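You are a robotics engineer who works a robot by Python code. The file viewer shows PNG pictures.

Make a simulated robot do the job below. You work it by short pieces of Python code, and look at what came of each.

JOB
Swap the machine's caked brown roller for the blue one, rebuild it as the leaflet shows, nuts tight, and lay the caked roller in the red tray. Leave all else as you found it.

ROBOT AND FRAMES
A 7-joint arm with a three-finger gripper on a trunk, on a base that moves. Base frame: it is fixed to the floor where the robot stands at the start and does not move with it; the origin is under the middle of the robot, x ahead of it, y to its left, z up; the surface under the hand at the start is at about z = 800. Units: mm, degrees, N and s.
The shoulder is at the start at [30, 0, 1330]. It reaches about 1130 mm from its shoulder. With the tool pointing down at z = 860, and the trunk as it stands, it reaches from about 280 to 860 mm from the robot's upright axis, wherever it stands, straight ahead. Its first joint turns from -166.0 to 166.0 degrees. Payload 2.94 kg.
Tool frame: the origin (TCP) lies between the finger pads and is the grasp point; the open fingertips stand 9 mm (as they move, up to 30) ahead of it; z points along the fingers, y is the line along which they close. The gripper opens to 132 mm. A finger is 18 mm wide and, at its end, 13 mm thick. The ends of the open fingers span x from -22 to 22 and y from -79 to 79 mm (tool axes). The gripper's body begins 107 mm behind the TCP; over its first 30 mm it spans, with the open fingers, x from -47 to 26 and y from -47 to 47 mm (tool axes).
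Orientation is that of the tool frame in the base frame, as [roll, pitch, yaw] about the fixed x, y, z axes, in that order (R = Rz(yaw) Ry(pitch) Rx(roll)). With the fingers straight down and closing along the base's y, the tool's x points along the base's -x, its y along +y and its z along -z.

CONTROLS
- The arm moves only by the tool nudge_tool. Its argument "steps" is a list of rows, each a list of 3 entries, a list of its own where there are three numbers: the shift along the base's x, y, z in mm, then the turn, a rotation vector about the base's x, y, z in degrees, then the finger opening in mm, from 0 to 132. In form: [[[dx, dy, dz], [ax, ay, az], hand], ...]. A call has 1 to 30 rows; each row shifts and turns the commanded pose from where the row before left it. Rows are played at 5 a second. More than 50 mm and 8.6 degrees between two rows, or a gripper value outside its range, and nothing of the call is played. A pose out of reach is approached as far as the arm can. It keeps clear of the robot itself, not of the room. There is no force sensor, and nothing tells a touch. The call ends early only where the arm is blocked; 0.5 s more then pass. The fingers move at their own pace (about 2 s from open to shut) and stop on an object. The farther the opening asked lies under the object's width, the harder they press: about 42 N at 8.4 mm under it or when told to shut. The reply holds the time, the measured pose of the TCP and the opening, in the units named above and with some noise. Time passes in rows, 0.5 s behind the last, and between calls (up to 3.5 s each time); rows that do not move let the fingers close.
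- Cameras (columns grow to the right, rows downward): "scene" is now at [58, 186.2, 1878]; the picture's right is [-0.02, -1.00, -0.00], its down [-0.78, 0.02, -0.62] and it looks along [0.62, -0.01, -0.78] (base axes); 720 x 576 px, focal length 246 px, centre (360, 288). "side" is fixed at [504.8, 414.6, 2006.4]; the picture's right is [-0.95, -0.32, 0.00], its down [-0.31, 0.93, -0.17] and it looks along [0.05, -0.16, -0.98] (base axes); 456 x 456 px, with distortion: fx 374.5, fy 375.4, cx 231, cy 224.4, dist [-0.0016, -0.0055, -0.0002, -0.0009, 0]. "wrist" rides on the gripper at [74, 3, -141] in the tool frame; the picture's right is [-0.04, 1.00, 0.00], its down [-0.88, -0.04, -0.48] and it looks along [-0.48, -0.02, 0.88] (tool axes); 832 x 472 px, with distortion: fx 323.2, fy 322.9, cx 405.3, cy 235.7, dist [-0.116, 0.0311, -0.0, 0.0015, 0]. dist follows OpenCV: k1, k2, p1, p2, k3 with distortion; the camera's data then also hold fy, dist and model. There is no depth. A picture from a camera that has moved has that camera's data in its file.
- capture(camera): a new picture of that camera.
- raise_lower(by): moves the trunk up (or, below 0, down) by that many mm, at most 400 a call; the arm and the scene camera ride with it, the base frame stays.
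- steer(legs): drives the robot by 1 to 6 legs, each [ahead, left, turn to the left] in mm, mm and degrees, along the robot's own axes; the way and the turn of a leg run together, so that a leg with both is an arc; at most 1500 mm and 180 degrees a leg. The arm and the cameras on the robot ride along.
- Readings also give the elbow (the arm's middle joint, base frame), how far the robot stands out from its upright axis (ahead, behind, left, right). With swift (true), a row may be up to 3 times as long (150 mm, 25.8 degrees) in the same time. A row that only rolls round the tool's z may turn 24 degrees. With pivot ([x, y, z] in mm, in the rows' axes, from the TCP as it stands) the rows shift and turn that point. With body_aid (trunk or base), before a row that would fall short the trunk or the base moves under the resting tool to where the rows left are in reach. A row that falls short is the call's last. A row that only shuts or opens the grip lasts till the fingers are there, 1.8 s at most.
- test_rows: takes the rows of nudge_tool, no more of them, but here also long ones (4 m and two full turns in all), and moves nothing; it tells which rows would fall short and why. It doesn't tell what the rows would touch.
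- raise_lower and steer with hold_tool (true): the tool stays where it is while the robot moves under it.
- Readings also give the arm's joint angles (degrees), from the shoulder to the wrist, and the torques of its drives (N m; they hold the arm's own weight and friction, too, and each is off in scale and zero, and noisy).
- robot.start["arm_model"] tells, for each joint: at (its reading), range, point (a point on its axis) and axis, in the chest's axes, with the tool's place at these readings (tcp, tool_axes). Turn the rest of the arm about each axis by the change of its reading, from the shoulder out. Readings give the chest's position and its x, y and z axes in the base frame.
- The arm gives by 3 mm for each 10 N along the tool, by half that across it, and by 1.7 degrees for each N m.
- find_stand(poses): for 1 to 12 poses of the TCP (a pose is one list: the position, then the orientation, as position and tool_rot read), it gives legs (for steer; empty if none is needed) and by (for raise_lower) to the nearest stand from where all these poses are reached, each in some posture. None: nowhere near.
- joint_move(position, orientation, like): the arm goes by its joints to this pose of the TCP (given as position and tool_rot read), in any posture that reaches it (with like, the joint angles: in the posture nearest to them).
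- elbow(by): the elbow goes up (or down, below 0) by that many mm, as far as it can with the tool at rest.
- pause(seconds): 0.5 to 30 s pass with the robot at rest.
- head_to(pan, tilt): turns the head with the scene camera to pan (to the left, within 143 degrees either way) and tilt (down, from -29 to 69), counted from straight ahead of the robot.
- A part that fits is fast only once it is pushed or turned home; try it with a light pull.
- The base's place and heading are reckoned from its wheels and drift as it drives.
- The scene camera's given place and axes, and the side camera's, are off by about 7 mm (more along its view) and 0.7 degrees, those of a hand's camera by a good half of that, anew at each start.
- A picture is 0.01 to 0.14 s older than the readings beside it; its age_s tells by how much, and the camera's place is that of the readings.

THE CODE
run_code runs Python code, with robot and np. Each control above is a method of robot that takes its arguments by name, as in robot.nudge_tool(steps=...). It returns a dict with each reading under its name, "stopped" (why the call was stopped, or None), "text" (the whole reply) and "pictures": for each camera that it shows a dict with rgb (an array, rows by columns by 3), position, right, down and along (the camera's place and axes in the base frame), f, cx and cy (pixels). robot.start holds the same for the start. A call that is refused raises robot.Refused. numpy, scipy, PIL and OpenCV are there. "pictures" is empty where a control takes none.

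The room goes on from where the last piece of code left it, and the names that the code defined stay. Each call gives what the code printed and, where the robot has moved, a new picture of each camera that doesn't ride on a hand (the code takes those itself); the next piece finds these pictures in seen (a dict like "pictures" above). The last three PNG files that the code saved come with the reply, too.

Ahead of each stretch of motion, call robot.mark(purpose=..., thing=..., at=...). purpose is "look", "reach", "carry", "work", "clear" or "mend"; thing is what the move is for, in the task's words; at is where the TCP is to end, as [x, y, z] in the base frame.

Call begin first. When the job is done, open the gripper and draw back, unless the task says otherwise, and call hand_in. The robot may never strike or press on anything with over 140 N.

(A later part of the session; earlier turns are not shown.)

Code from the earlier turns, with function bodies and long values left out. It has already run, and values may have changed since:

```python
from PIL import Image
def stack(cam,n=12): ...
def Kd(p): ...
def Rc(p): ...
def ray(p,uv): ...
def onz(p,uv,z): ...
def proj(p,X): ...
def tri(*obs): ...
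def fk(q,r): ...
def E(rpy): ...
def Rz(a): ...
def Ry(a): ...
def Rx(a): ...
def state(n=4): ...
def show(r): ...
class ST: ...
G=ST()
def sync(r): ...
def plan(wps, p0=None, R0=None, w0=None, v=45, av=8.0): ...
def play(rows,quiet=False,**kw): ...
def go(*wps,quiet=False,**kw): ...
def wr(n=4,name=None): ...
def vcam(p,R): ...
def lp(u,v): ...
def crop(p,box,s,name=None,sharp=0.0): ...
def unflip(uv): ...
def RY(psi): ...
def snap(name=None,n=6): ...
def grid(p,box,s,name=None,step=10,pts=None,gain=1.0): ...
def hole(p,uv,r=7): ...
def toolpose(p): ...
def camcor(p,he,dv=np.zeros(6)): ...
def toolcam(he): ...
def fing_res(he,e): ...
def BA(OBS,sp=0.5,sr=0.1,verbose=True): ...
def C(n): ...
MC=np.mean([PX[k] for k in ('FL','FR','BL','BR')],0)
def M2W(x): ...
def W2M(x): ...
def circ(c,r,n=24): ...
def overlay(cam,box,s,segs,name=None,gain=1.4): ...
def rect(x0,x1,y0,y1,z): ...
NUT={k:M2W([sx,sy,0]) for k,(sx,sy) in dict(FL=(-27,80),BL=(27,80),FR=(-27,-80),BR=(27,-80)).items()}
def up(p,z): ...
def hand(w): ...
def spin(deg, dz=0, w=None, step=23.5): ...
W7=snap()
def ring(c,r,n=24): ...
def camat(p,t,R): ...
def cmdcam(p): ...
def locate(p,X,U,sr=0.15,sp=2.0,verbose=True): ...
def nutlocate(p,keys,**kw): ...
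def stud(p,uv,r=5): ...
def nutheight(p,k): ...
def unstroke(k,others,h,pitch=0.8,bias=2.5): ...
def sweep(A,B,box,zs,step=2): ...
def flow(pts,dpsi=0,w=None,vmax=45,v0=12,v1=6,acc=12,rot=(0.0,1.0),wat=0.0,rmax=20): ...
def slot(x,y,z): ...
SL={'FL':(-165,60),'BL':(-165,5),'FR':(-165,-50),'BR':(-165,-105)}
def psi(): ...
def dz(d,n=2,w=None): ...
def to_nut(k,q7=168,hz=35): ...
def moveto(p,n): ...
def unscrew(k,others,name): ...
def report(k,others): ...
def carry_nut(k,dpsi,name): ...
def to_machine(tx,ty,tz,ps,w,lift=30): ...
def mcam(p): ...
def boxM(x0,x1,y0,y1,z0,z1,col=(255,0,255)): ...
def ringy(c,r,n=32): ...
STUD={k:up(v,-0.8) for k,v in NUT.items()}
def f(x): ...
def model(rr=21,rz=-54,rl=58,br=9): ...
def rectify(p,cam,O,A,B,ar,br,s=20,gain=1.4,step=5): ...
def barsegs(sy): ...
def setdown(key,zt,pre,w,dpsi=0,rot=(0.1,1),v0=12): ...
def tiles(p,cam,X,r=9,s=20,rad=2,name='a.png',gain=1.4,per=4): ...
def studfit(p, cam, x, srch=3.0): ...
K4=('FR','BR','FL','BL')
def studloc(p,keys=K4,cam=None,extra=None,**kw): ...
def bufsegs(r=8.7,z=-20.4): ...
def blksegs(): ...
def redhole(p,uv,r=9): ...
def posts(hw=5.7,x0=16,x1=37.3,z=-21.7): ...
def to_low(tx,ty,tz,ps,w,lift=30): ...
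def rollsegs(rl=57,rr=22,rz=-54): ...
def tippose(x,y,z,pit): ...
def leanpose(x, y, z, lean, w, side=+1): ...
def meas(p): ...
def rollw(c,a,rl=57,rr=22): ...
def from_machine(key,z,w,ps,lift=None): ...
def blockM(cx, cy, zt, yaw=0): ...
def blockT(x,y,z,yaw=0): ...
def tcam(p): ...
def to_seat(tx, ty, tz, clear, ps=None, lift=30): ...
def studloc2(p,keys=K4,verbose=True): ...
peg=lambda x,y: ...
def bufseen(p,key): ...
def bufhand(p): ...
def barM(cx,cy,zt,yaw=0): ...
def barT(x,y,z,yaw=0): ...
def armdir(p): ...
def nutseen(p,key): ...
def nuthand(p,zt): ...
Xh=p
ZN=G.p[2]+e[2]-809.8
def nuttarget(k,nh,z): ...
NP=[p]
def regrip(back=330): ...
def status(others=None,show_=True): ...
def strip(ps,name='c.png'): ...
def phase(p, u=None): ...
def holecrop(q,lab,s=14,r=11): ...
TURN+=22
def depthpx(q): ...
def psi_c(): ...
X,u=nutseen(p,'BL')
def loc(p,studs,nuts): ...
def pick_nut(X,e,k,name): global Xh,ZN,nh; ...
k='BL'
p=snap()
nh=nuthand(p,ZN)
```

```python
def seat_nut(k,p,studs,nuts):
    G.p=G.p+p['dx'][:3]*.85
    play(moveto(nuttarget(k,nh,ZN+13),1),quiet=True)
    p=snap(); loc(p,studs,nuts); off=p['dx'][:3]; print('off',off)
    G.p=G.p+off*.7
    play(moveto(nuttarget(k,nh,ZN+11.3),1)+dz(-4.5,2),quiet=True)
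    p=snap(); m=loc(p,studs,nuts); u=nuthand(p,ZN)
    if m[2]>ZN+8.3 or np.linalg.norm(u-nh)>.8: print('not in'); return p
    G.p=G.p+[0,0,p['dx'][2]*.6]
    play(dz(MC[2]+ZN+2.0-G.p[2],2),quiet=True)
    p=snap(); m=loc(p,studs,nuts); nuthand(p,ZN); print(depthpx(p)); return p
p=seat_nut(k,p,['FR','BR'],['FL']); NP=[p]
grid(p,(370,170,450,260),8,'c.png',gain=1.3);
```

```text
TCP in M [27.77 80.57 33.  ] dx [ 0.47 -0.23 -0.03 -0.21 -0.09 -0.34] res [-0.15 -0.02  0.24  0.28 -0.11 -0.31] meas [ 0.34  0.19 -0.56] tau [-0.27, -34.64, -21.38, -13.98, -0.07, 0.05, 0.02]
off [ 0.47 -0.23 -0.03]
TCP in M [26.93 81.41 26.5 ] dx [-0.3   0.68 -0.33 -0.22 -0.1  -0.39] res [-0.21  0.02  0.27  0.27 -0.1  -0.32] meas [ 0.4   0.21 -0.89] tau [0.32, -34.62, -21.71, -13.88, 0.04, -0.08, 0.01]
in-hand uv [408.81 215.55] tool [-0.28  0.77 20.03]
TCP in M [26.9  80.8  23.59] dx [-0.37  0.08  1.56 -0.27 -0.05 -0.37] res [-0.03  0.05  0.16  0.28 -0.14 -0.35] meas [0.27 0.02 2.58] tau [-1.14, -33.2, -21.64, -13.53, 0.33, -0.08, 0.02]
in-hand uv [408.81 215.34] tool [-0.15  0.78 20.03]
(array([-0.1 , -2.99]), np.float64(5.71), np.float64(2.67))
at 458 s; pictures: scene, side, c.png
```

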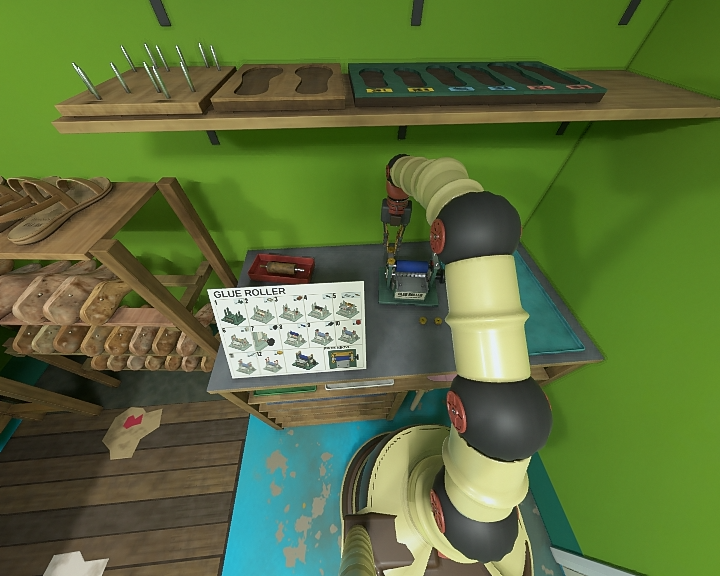

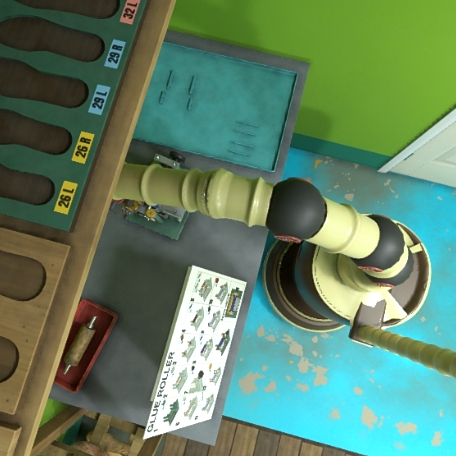

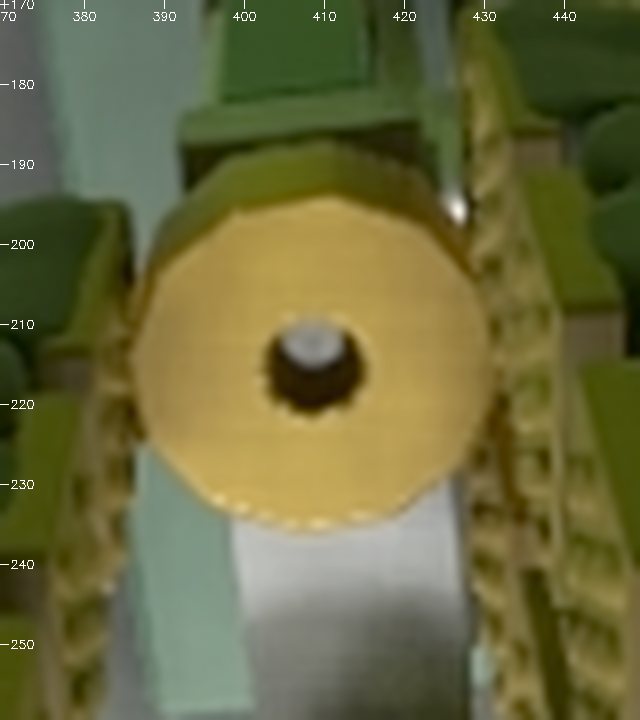

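```python
def screw4(k,name,studs,nuts):
    global TURN
    robot.mark(purpose='work',thing=name,at=up(NUT[k],20).tolist())
    c=NUT[k]-G.p; c[2]=-.3
    play([[(c*.8).tolist(),[0,0,-8],14.0]]+spin(-325,-0.75),quiet=True); TURN=333
    p=status(); print(TURN,depthpx(p))
    for i in range(3):
        # keep the grip 20.5 above the nut's top, which sinks 0.8 a turn
        want=MC[2]+20.6+3.2-TURN/360*.8; corr=float(np.clip(want-G.p[2],-1,1))
        play(hand(34)+spin(330,corr,34)+hand(14)+spin(-330,-0.73,14),quiet=True); TURN+=330
        p=status(); print(TURN,depthpx(p))
        if abs(G.r['joint torques'][6])>.3: break
    strip(NP[-5:]); return p
p=screw4(k,'second yellow nut',['FR','BR'],['FL'])
```

```text
t  meas [0.04 0.62 2.68] uv [408.63 215.32] tau [-1.31, -30.86, -19.83, -13.25, 0.61, -0.19, 0.07] w 24.3 q7 166.7 roterr [-0.41  0.29 -0.33]
333 (array([ 0.16, -2.56]), np.float64(5.66), np.float64(2.94))
t  meas [0.53 0.03 0.26] uv [406.95 215.76] tau [-2.4, -34.79, -22.08, -13.78, 0.67, 0.25, 0.13] w 24.3 q7 166.6 roterr [-0.13  0.06 -0.54]
663 (array([ 0.29, -2.17]), np.float64(5.66), np.float64(3.12))
t  meas [0.07 1.19 1.31] uv [408.35 214.27] tau [-1.49, -36.1, -22.18, -14.24, 0.44, 0.5, 0.11] w 24.3 q7 166.6 roterr [-0.25  0.13 -0.53]
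993 (array([ 0.29, -1.78]), np.float64(5.5), np.float64(3.18))
t  meas [-0.27  1.03  0.78] uv [408.45 213.8 ] tau [0.0, -35.29, -23.09, -14.57, 0.01, 0.08, 0.09] w 24.3 q7 166.2 roterr [-0.19  0.25  0.06]
1323 (array([ 0.15, -1.02]), np.float64(5.77), np.float64(3.52))
at 488 s; pictures: scene, side, c.png
```

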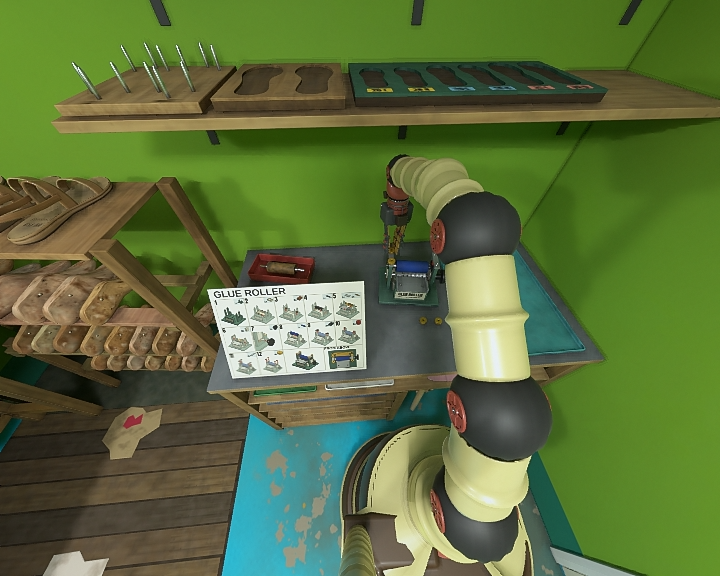

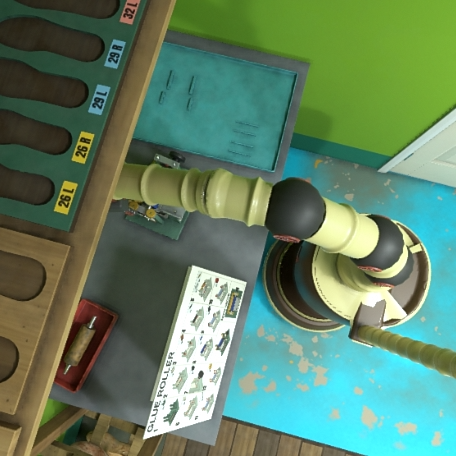

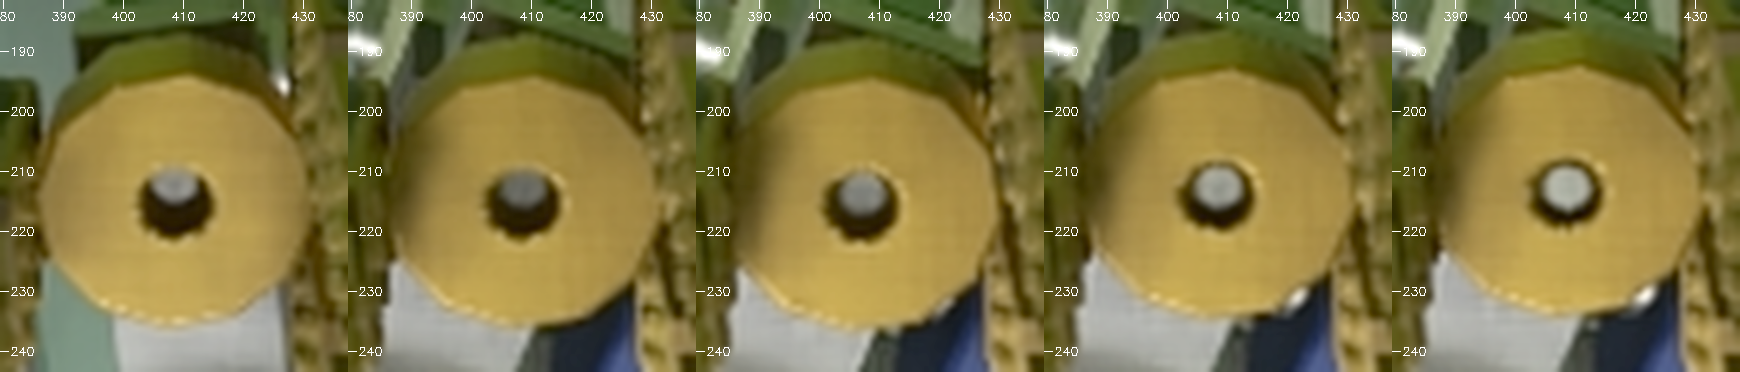

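```python
def tighten():
    global TURN
    corr=float(np.clip(MC[2]+20.4-G.p[2],-1,1))
    play(hand(34)+spin(330,corr,34)+hand(14)+spin(-210,-0.3,14),quiet=True); TURN+=210
    p=status(); print(TURN)
    while G.r['joint torques'][6]<.48 and G.r['joint angles'][6]<130:
        play(spin(-40,0),quiet=True); TURN+=40; p=status(); print(TURN)
    print(depthpx(p)); strip(NP[-5:]); return p
p=tighten()
```

```text
t  meas [0.41 0.03 2.65] uv [407.25 210.97] tau [-2.07, -36.37, -22.96, -14.23, 1.25, 0.25, 0.17] w 24.3 q7 45.9 roterr [-0.25 -0.58  0.17]
1533
t  meas [0.24 0.66 2.58] uv [408.18 213.  ] tau [-1.48, -35.56, -23.44, -14.91, 0.54, -0.16, 0.25] w 24.3 q7 86.1 roterr [-0.2  -0.03  0.06]
1573
t  meas [0.81 1.61 3.57] uv [406.53 215.01] tau [1.88, -35.27, -21.63, -12.82, -0.15, 0.71, 0.43] w 24.3 q7 125.9 roterr [-0.19 -0.12  0.36]
1613
t  meas [1.6  0.88 3.12] uv [407.07 214.99] tau [0.09, -35.93, -21.43, -12.35, 0.31, 1.44, 0.48] w 24.3 q7 165.9 roterr [-0.25 -0.19  0.36]
1653
(array([ 0.34, -0.57]), np.float64(5.67), np.float64(3.44))
at 498 s; pictures: scene, side, c.png
```

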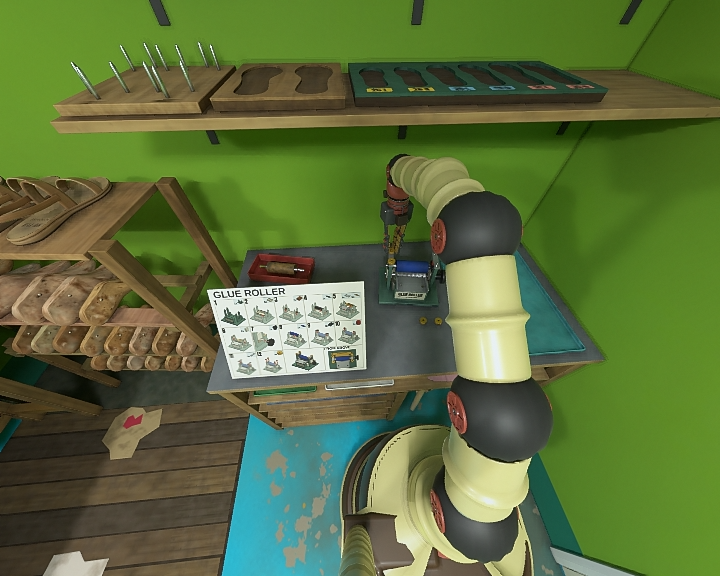

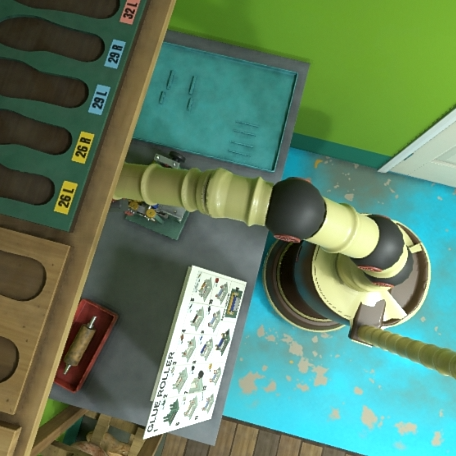

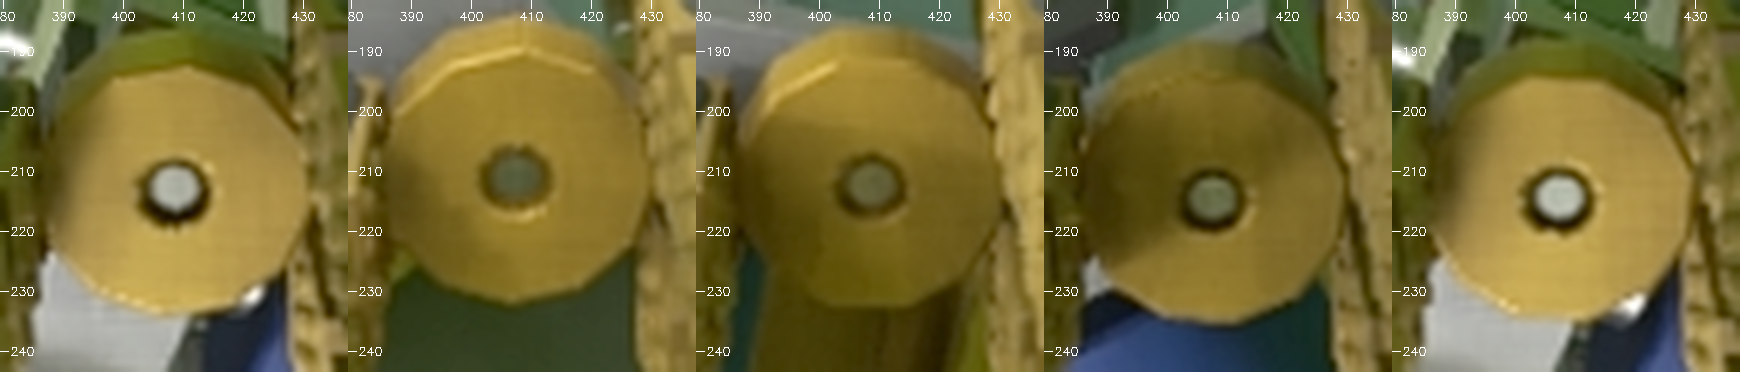

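```python
robot.mark(purpose='clear',thing='second yellow nut',at=up(NUT[k],36).tolist())
print([phase(q) for q in NP[-5:]])
play(hand(34),quiet=True); p=status(); print(depthpx(p),phase(p)); m=loc(p,['FR','BR'],[]); TB=p
G.p=G.p+p['dx'][:3]*.6
robot.mark(purpose='reach',thing='third yellow nut',at=slot(*SL['FR'],830).tolist())
from_machine('FR',845,34,-14)
p=snap(); X,u=nutseen(p,'FR')
Image.fromarray(np.hstack([grid(TB,(330,130,490,290),5,gain=1.2),grid(p,(330,130,490,290),5,pts=[u],gain=1.2)])).save('c.png')
```

```text
[(np.float64(8.4), np.float64(0.015)), (np.float64(14.1), np.float64(0.026)), (np.float64(22.5), np.float64(0.031)), (np.float64(6.7), np.float64(0.019)), (np.float64(0.5), np.float64(0.021))]
t  meas [0.05 0.81 3.15] uv [408.05 212.76] tau [-0.36, -34.54, -21.55, -12.97, -0.02, 0.08, -0.04] w 34.1 q7 166.3 roterr [-0.25  0.13 -0.03]
(array([ 0.2 , -0.57]), np.float64(5.72), np.float64(3.53)) (np.float64(0.2), np.float64(0.018))
TCP in M [25.85 78.83 22.1 ] dx [-1.31 -1.21  2.   -0.03 -0.   -0.03] res [-0.03 -0.03  0.04  0.06] meas [0.05 0.81 3.15] tau [-0.36, -34.54, -21.55, -12.97, -0.02, 0.08, -0.04]
t 504.7 pos [641.8, 168.2, 848.0] rot [179.9, 0.0, 166.1] w 34.1 stop None
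  q [6.9, 5.7, 36.2, 98.5, 0.2, 39.3, 7.0] tau [0.41, -22.75, -18.11, -11.11, 0.03, 0.0, 0.03] elbow [342.3, 202.4, 1407.9] base [112.7, 227.2, 0.1] chest [116.1, 228.6, 1048.4]
  err [ 2.06 -4.97  3.  ] [ 0.1  -0.02  0.1 ]
meas [-0.28  0.83  2.68] uv [408.55 199.13] nut in cmd frame [-167.01  -48.76 -159.09]
at 505 s; pictures: scene, side, c.png
```

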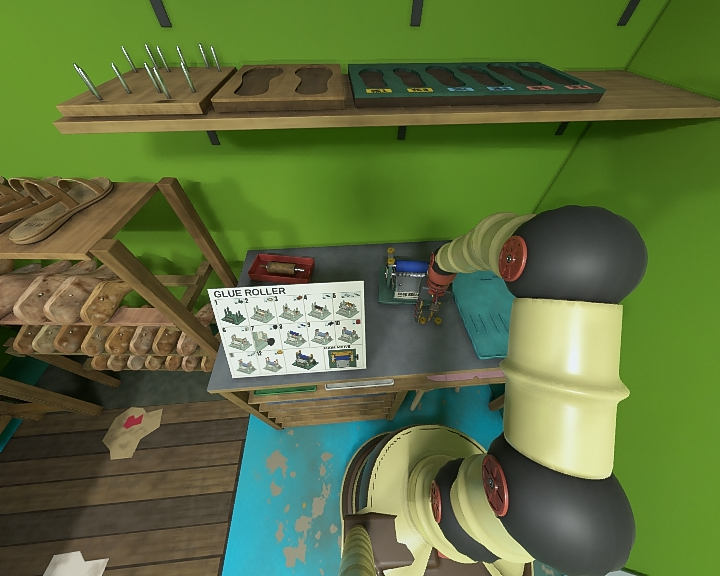

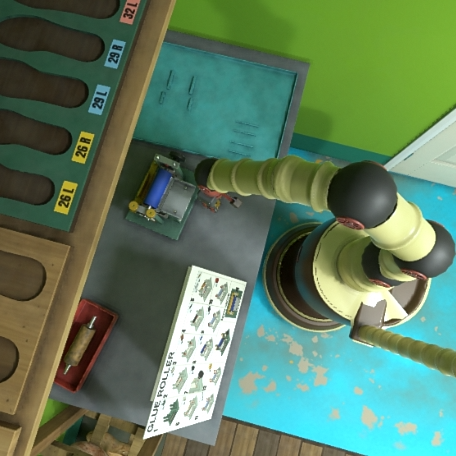

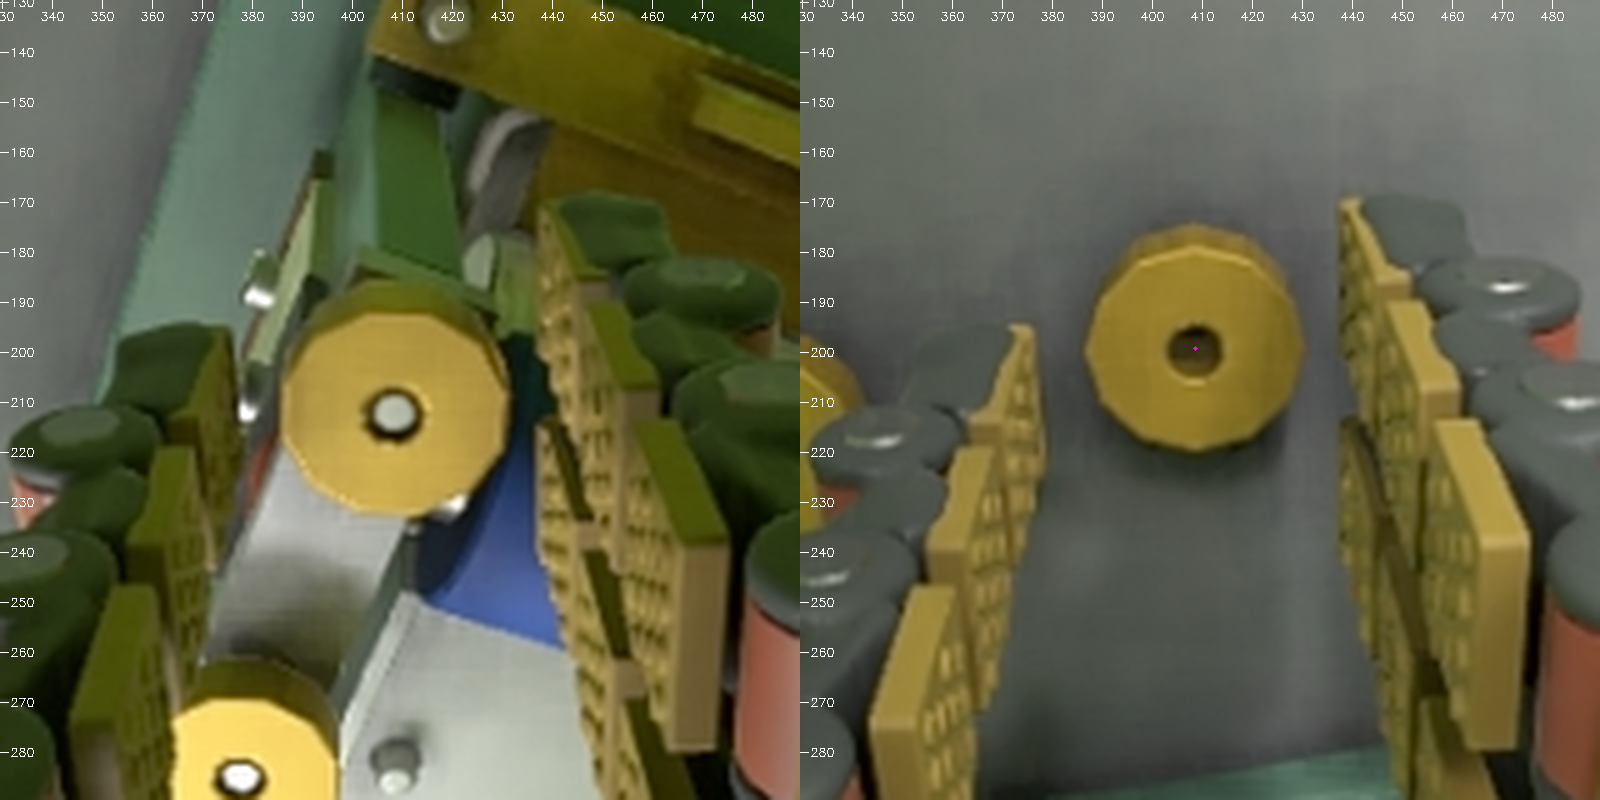

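```python
k='FR'; pick_nut(X+G.R.apply([-.4,0,0]),meas(p),k,'third yellow nut')
p=snap(); m=loc(p,['BR'],['FL','BL']); nh=nuthand(p,ZN)
tiles(p,p['cam'],[NUT['FL'],NUT['BL'],STUD['BR']],name='c.png'); Image.fromarray(p['rgb']).save('d.png')
```

```text
[0.03 0.94 1.3 ] 24.3
in-hand uv [409.34 213.8 ] tool [ 0.08  1.1  21.5 ]
t 512.3 pos [776.7, 128.5, 1001.6] rot [179.9, 0.3, -22.3] w 24.3 stop None
  q [8.9, 18.2, 21.4, 74.9, 0.0, 65.6, -166.4] tau [-0.31, -29.87, -20.63, -14.1, -0.08, -0.05, 0.1] elbow [382.2, 193.3, 1407.4] base [112.7, 227.2, 0.1] chest [117.6, 227.8, 1048.0]
  err [ 2.07 -2.85 -0.31] [ 0.02  0.32 -0.17]
TCP in M [-26.41 -77.62  35.03] dx [ 0.8   2.32 -0.47 -0.03  0.01 -0.27] res [ 0.03  0.19 -0.01  0.04 -0.07 -0.26] meas [ 0.91  2.31 -0.05] tau [-0.31, -29.87, -20.63, -14.1, -0.08, -0.05, 0.1]
in-hand uv [408.94 214.55] tool [-0.36  0.86 21.5 ]
[196.62 277.4 ]
[146.55 211.97]
[376.88 114.21]
at 512 s; pictures: scene, side, c.png, d.png
```

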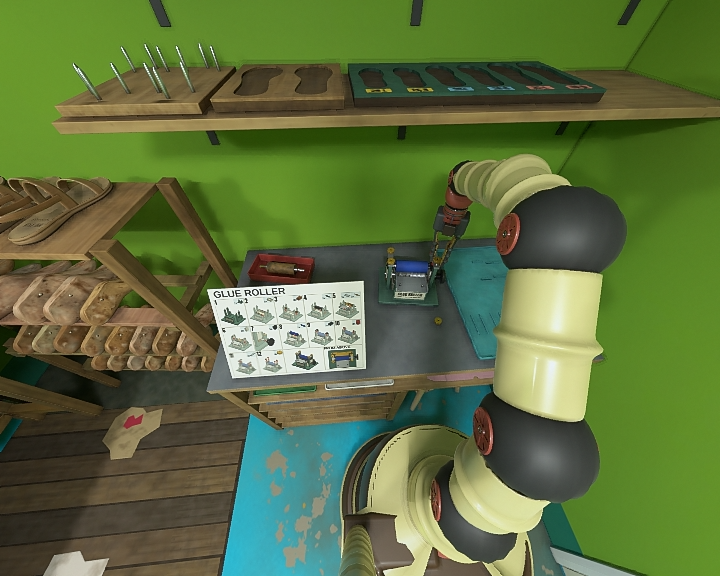

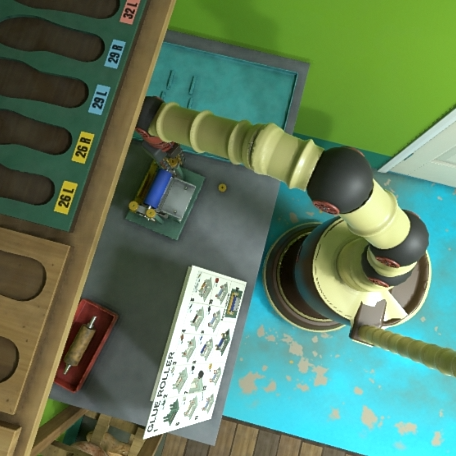

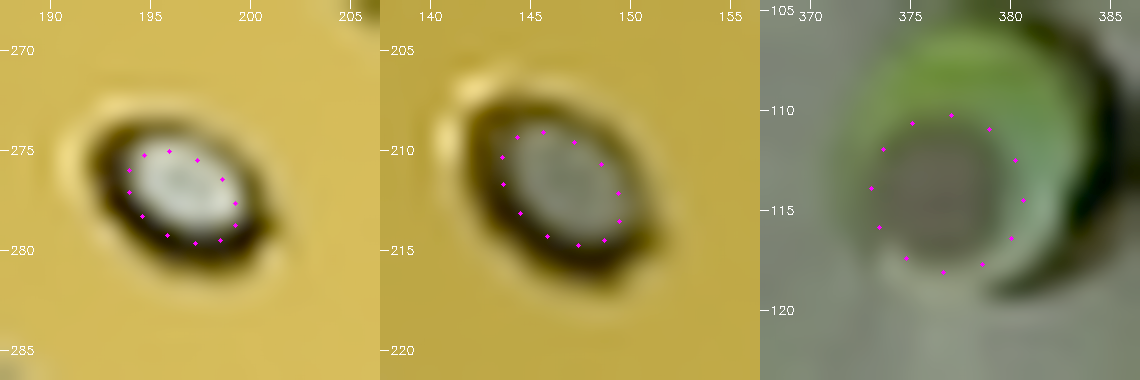

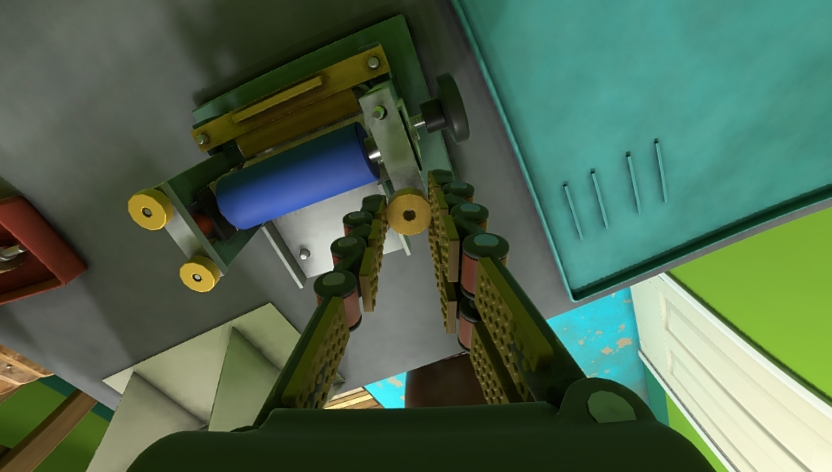

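```python
p=seat_nut(k,p,['BR'],['FL','BL']); NP=[p]
grid(p,(370,170,450,260),8,'c.png',gain=1.3);
```

```text
TCP in M [-26.06 -79.51  35.37] dx [ 0.32 -0.25  0.87 -0.01  0.02 -0.28] res [ 0.08  0.16 -0.08  0.03 -0.04 -0.22] meas [ 0.28 -0.62  1.46] tau [0.38, -30.04, -20.61, -13.17, -0.16, 0.04, 0.06]
off [ 0.32 -0.25  0.87]
TCP in M [-26.32 -79.73  28.44] dx [ 0.04 -0.45  0.14 -0.02  0.02 -0.29] res [ 0.1   0.15 -0.14 -0.03 -0.   -0.16] meas [-0.41  0.03  0.8 ] tau [0.12, -30.36, -20.86, -13.35, -0.09, -0.01, 0.0]
in-hand uv [409.   214.65] tool [-0.43  0.89 21.5 ]
TCP in M [-26.45 -79.4   24.21] dx [-0.06 -0.1   0.71 -0.    0.04 -0.2 ] res [ 0.05  0.1  -0.11  0.08  0.03 -0.19] meas [-0.43 -0.18  1.31] tau [1.99, -29.37, -21.12, -14.54, -0.46, -0.49, -0.01]
in-hand uv [408.96 214.58] tool [-0.38  0.87 21.5 ]
(array([-0.03, -3.06]), np.float64(5.63), np.float64(2.73))
at 514 s; pictures: scene, side, c.png
```

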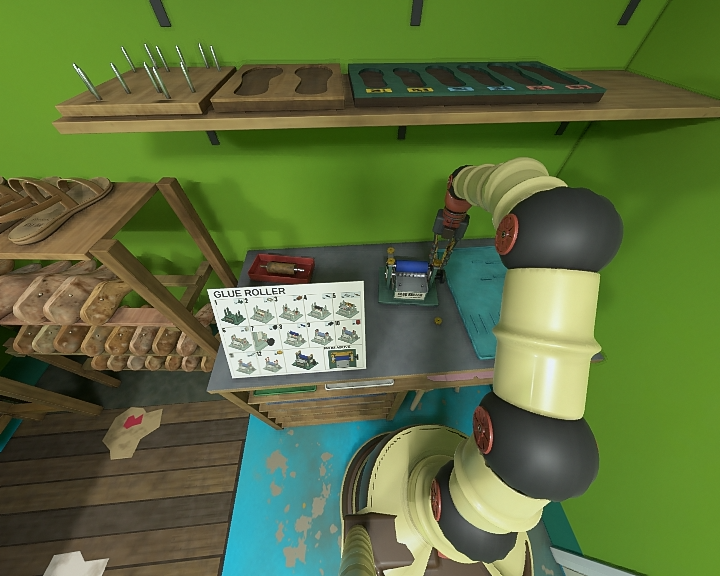

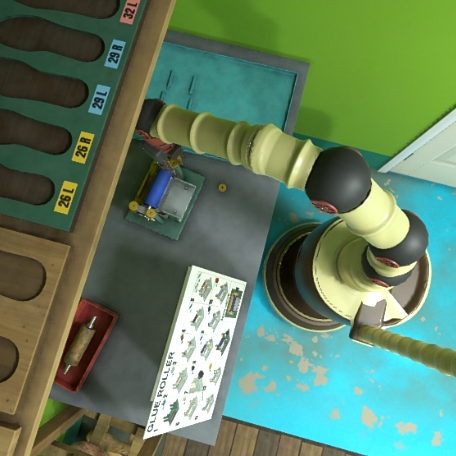

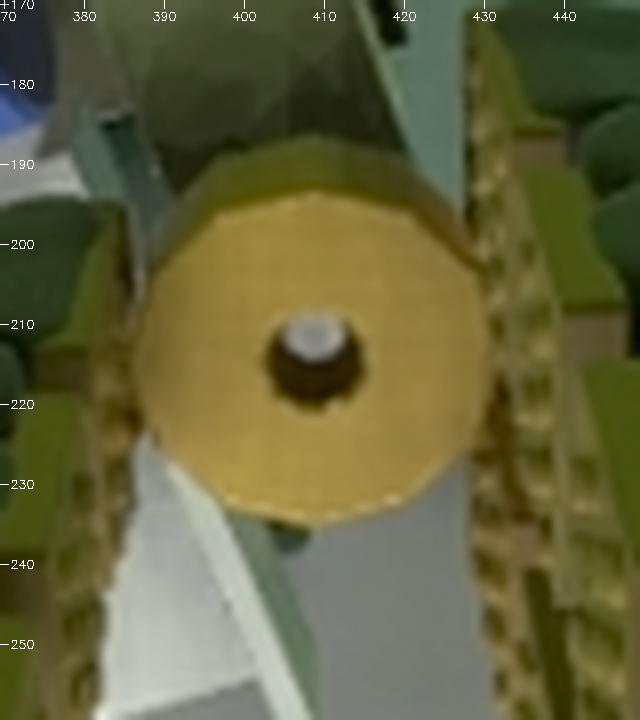

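```python
p=screw4(k,'third yellow nut',['BR'],['FL','BL'])
```

```text
t  meas [-0.27  1.59  1.32] uv [408.63 214.47] tau [0.39, -28.57, -20.76, -14.34, -0.37, -1.06, 0.09] w 24.3 q7 166.4 roterr [ 0.06  0.51 -0.27]
333 (array([ 0.07, -2.62]), np.float64(5.62), np.float64(3.02))
t  meas [ 1.14  0.35 -0.87] uv [406.95 217.24] tau [2.42, -31.93, -22.22, -13.72, -0.4, 0.65, 0.13] w 24.2 q7 166.4 roterr [ 0.    0.   -0.47]
663 (array([ 0.12, -2.31]), np.float64(5.7), np.float64(3.25))
t  meas [-0.04  1.98 -1.17] uv [408.53 216.07] tau [2.05, -34.39, -23.5, -15.15, -0.56, -0.08, -0.08] w 24.2 q7 166.1 roterr [ 0.19  0.12 -0.17]
993 (array([ 0.12, -1.78]), np.float64(5.6), np.float64(3.39))
t  meas [0.82 0.09 0.47] uv [408.49 214.86] tau [1.88, -32.08, -22.38, -14.21, -0.41, -0.65, 0.02] w 24.2 q7 166.1 roterr [-0.02  0.2  -0.07]
1323 (array([ 0.08, -1.01]), np.float64(5.81), np.float64(3.52))
at 545 s; pictures: scene, side, c.png
```

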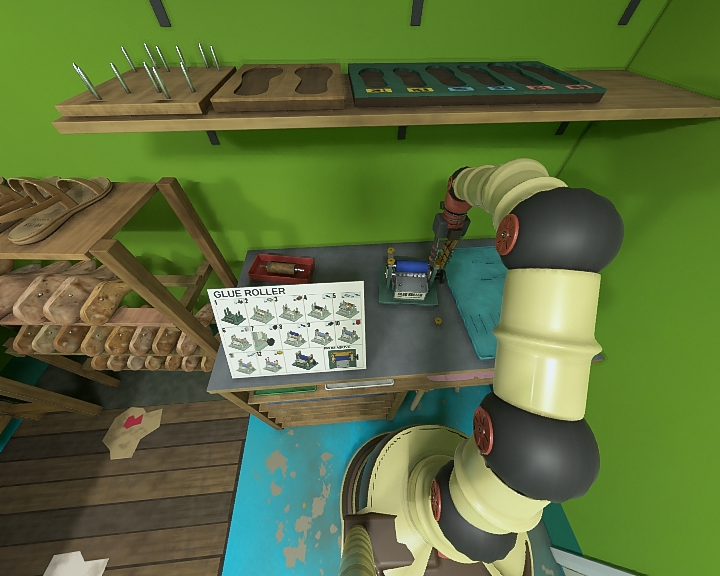

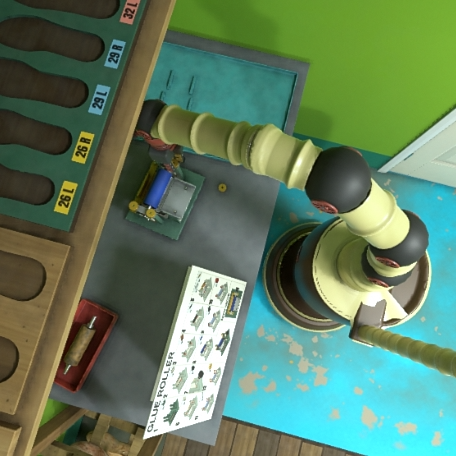

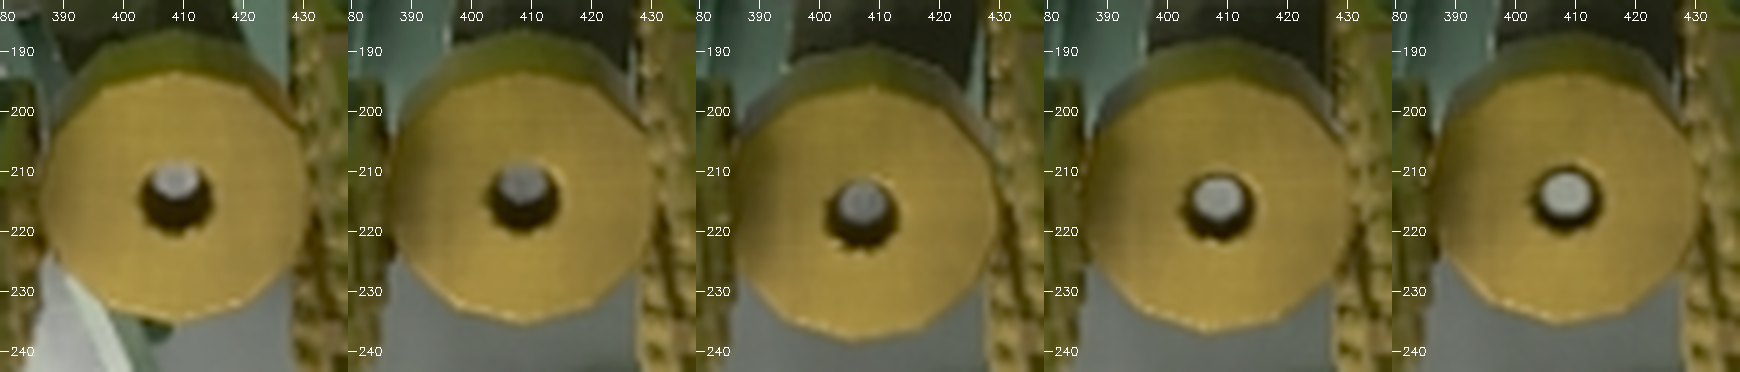

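```python
def tighten():
    global TURN
    corr=float(np.clip(MC[2]+20.2-G.p[2],-1,1))
    play(hand(34)+spin(330,corr,34)+hand(14)+spin(-188,-0.3,14)+spin(-102,0,14,step=17),quiet=True); TURN+=290
    p=status(); print(TURN)
    if G.r['joint torques'][6]<.55:
        play(spin(-40,0),quiet=True); TURN+=40; p=status(); print(TURN)
    print(depthpx(p)); strip(NP[-3:]); return p
p=tighten()
```

```text
t  meas [-1.34  0.86  2.88] uv [408.4  214.04] tau [1.5, -30.47, -21.73, -14.65, -0.22, -1.18, 0.38] w 24.2 q7 126.1 roterr [-0.14  0.28 -0.07]
1613
t  meas [1.63 0.45 1.91] uv [407.04 216.38] tau [2.31, -31.05, -20.76, -12.86, -0.73, 0.36, 0.54] w 24.4 q7 165.5 roterr [-0.01  0.1   0.53]
1653
(array([ 0.3 , -0.63]), np.float64(5.73), np.float64(3.45))
at 554 s; pictures: scene, side, c.png
```

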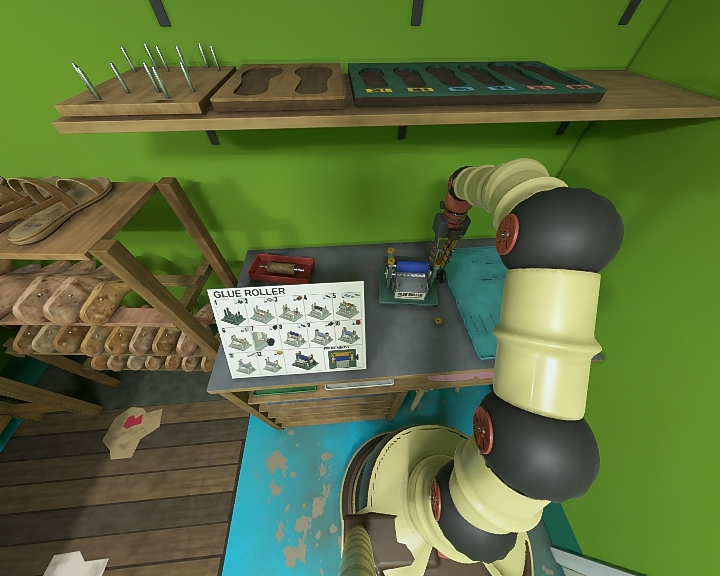

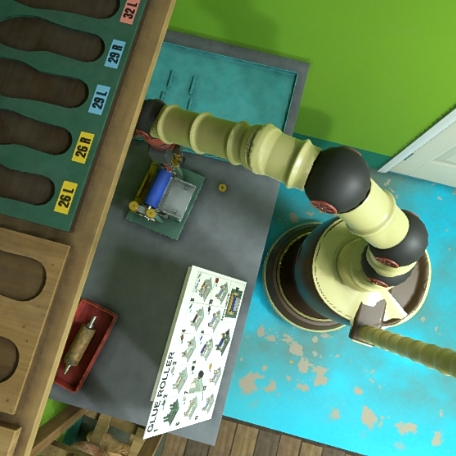

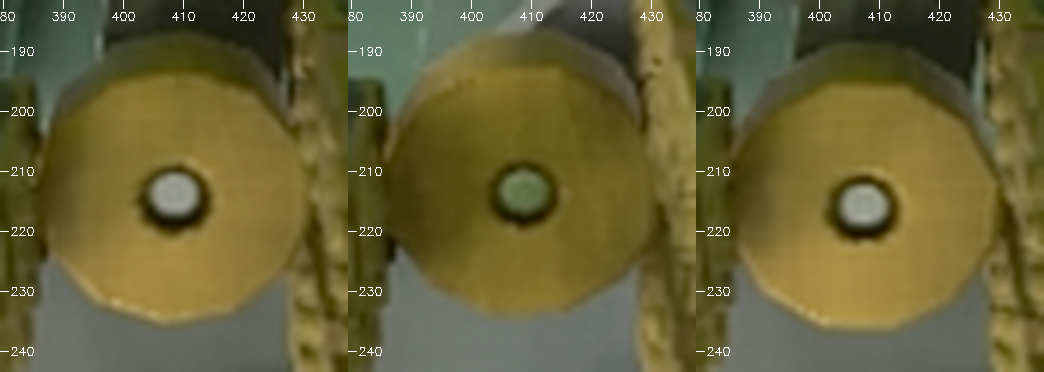

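```python
robot.mark(purpose='clear',thing='third yellow nut',at=up(NUT[k],36).tolist())
play(hand(34),quiet=True); p=status(); print(depthpx(p),psi(),psi_c()); m=loc(p,['BR'],['FL','BL']); TB=p
assert abs(psi()-psi_c())<1
G.p=G.p+p['dx'][:3]*.7
robot.mark(purpose='reach',thing='fourth yellow nut',at=slot(*SL['BR'],830).tolist())
from_machine('BR',845,34,-14)
p=snap(); X,u=nutseen(p,'BR')
Image.fromarray(np.hstack([grid(TB,(330,130,490,290),5,gain=1.2),grid(p,(330,130,490,290),5,pts=[u],gain=1.2)])).save('c.png')
```

```text
t  meas [ 0.13 -0.53  1.65] uv [405.43 214.37] tau [-0.04, -30.36, -20.51, -13.42, -0.08, -0.05, 0.01] w 34.4 q7 166.3 roterr [-0.11  0.09 -0.27]
(array([ 0.21, -0.71]), np.float64(5.75), np.float64(3.44)) -175.1278503201067 -175.1278503201067
TCP in M [-26.41 -80.93  22.36] dx [ 0.38 -1.11  2.46 -0.01 -0.04 -0.28] res [ 0.02  0.2   0.07 -0.05 -0.08 -0.15] meas [ 0.13 -0.53  1.65] tau [-0.04, -30.36, -20.51, -13.42, -0.08, -0.05, 0.01]
t 561.1 pos [635.4, 113.7, 846.3] rot [179.9, 0.2, 166.1] w 34.4 stop None
  q [13.0, 6.3, 36.1, 98.1, 0.3, 39.0, 0.7] tau [-0.01, -22.75, -18.0, -10.53, 0.0, 0.12, 0.19] elbow [344.4, 179.4, 1411.2] base [112.7, 227.2, 0.1] chest [115.5, 227.3, 1048.3]
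  err [ 0.42 -4.68  1.3 ] [ 0.05 -0.22  0.1 ]
meas [-1.64  0.8   1.18] uv [407.42 205.14] nut in cmd frame [-163.98 -105.06 -157.58]
at 561 s; pictures: scene, side, c.png
```

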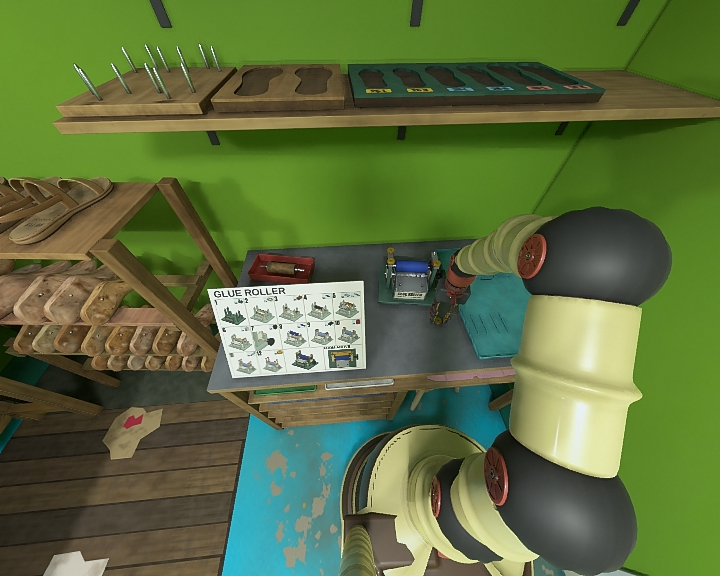

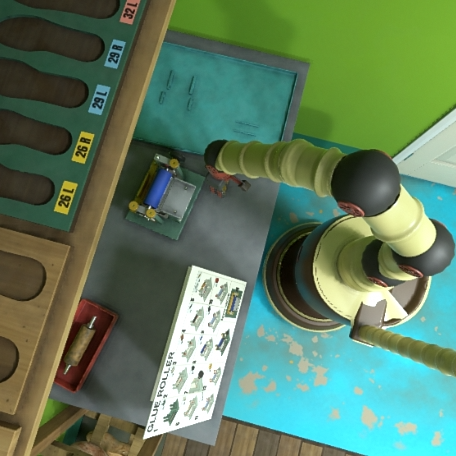

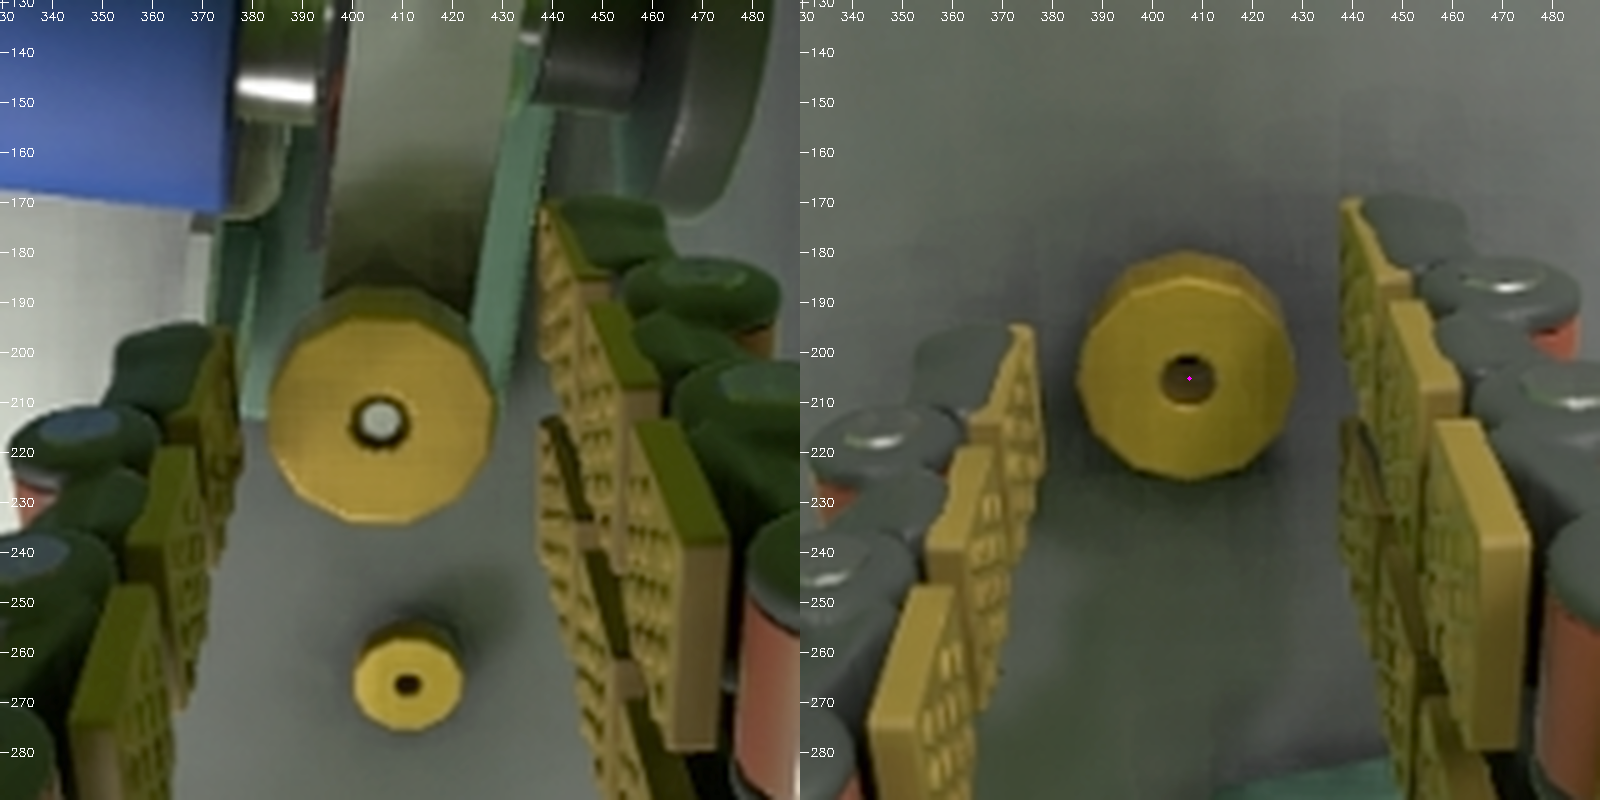

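```python
k='BR'; pick_nut(X+G.R.apply([-.2,0,0]),meas(p),k,'fourth yellow nut')
p=snap(); m=loc(p,[],['FL','BL']); nh=nuthand(p,ZN)
tiles(p,p['cam'],[NUT['FL'],NUT['BL'],NUT['FR']],name='c.png'); overlay(p['cam'],(100,100,500,330),4,[(circ(NUT[j],13),(255,0,255)) for j in K4],'d.png',gain=1.2);
```

```text
[-1.79  1.98  0.03] 24.3
in-hand uv [409.88 214.53] tool [ 0.22  1.38 20.23]
t 567.8 pos [829.2, 123.9, 1001.8] rot [179.6, 0.3, -21.8] w 24.3 stop None
  q [8.6, 26.8, 17.9, 65.4, -0.3, 69.9, -166.5] tau [0.67, -33.28, -21.84, -14.54, -0.05, 0.03, 0.16] elbow [427.2, 183.0, 1380.3] base [112.7, 227.2, 0.1] chest [118.2, 227.4, 1048.2]
  err [ 0.77 -2.79 -0.11] [-0.26  0.43  0.01]
TCP in M [ 27.89 -79.8   35.08] dx [ 0.9   0.12 -0.42 -0.    0.04 -0.06] res [-0.15  0.1   0.13 -0.1 ] meas [-0.33  0.88 -0.14] tau [0.67, -33.28, -21.84, -14.54, -0.05, 0.03, 0.16]
in-hand uv [408.91 215.04] tool [-0.07  0.84 20.23]
[236.17 330.43]
[193.35 276.78]
[434.64 275.9 ]
at 568 s; pictures: scene, side, c.png, d.png
```

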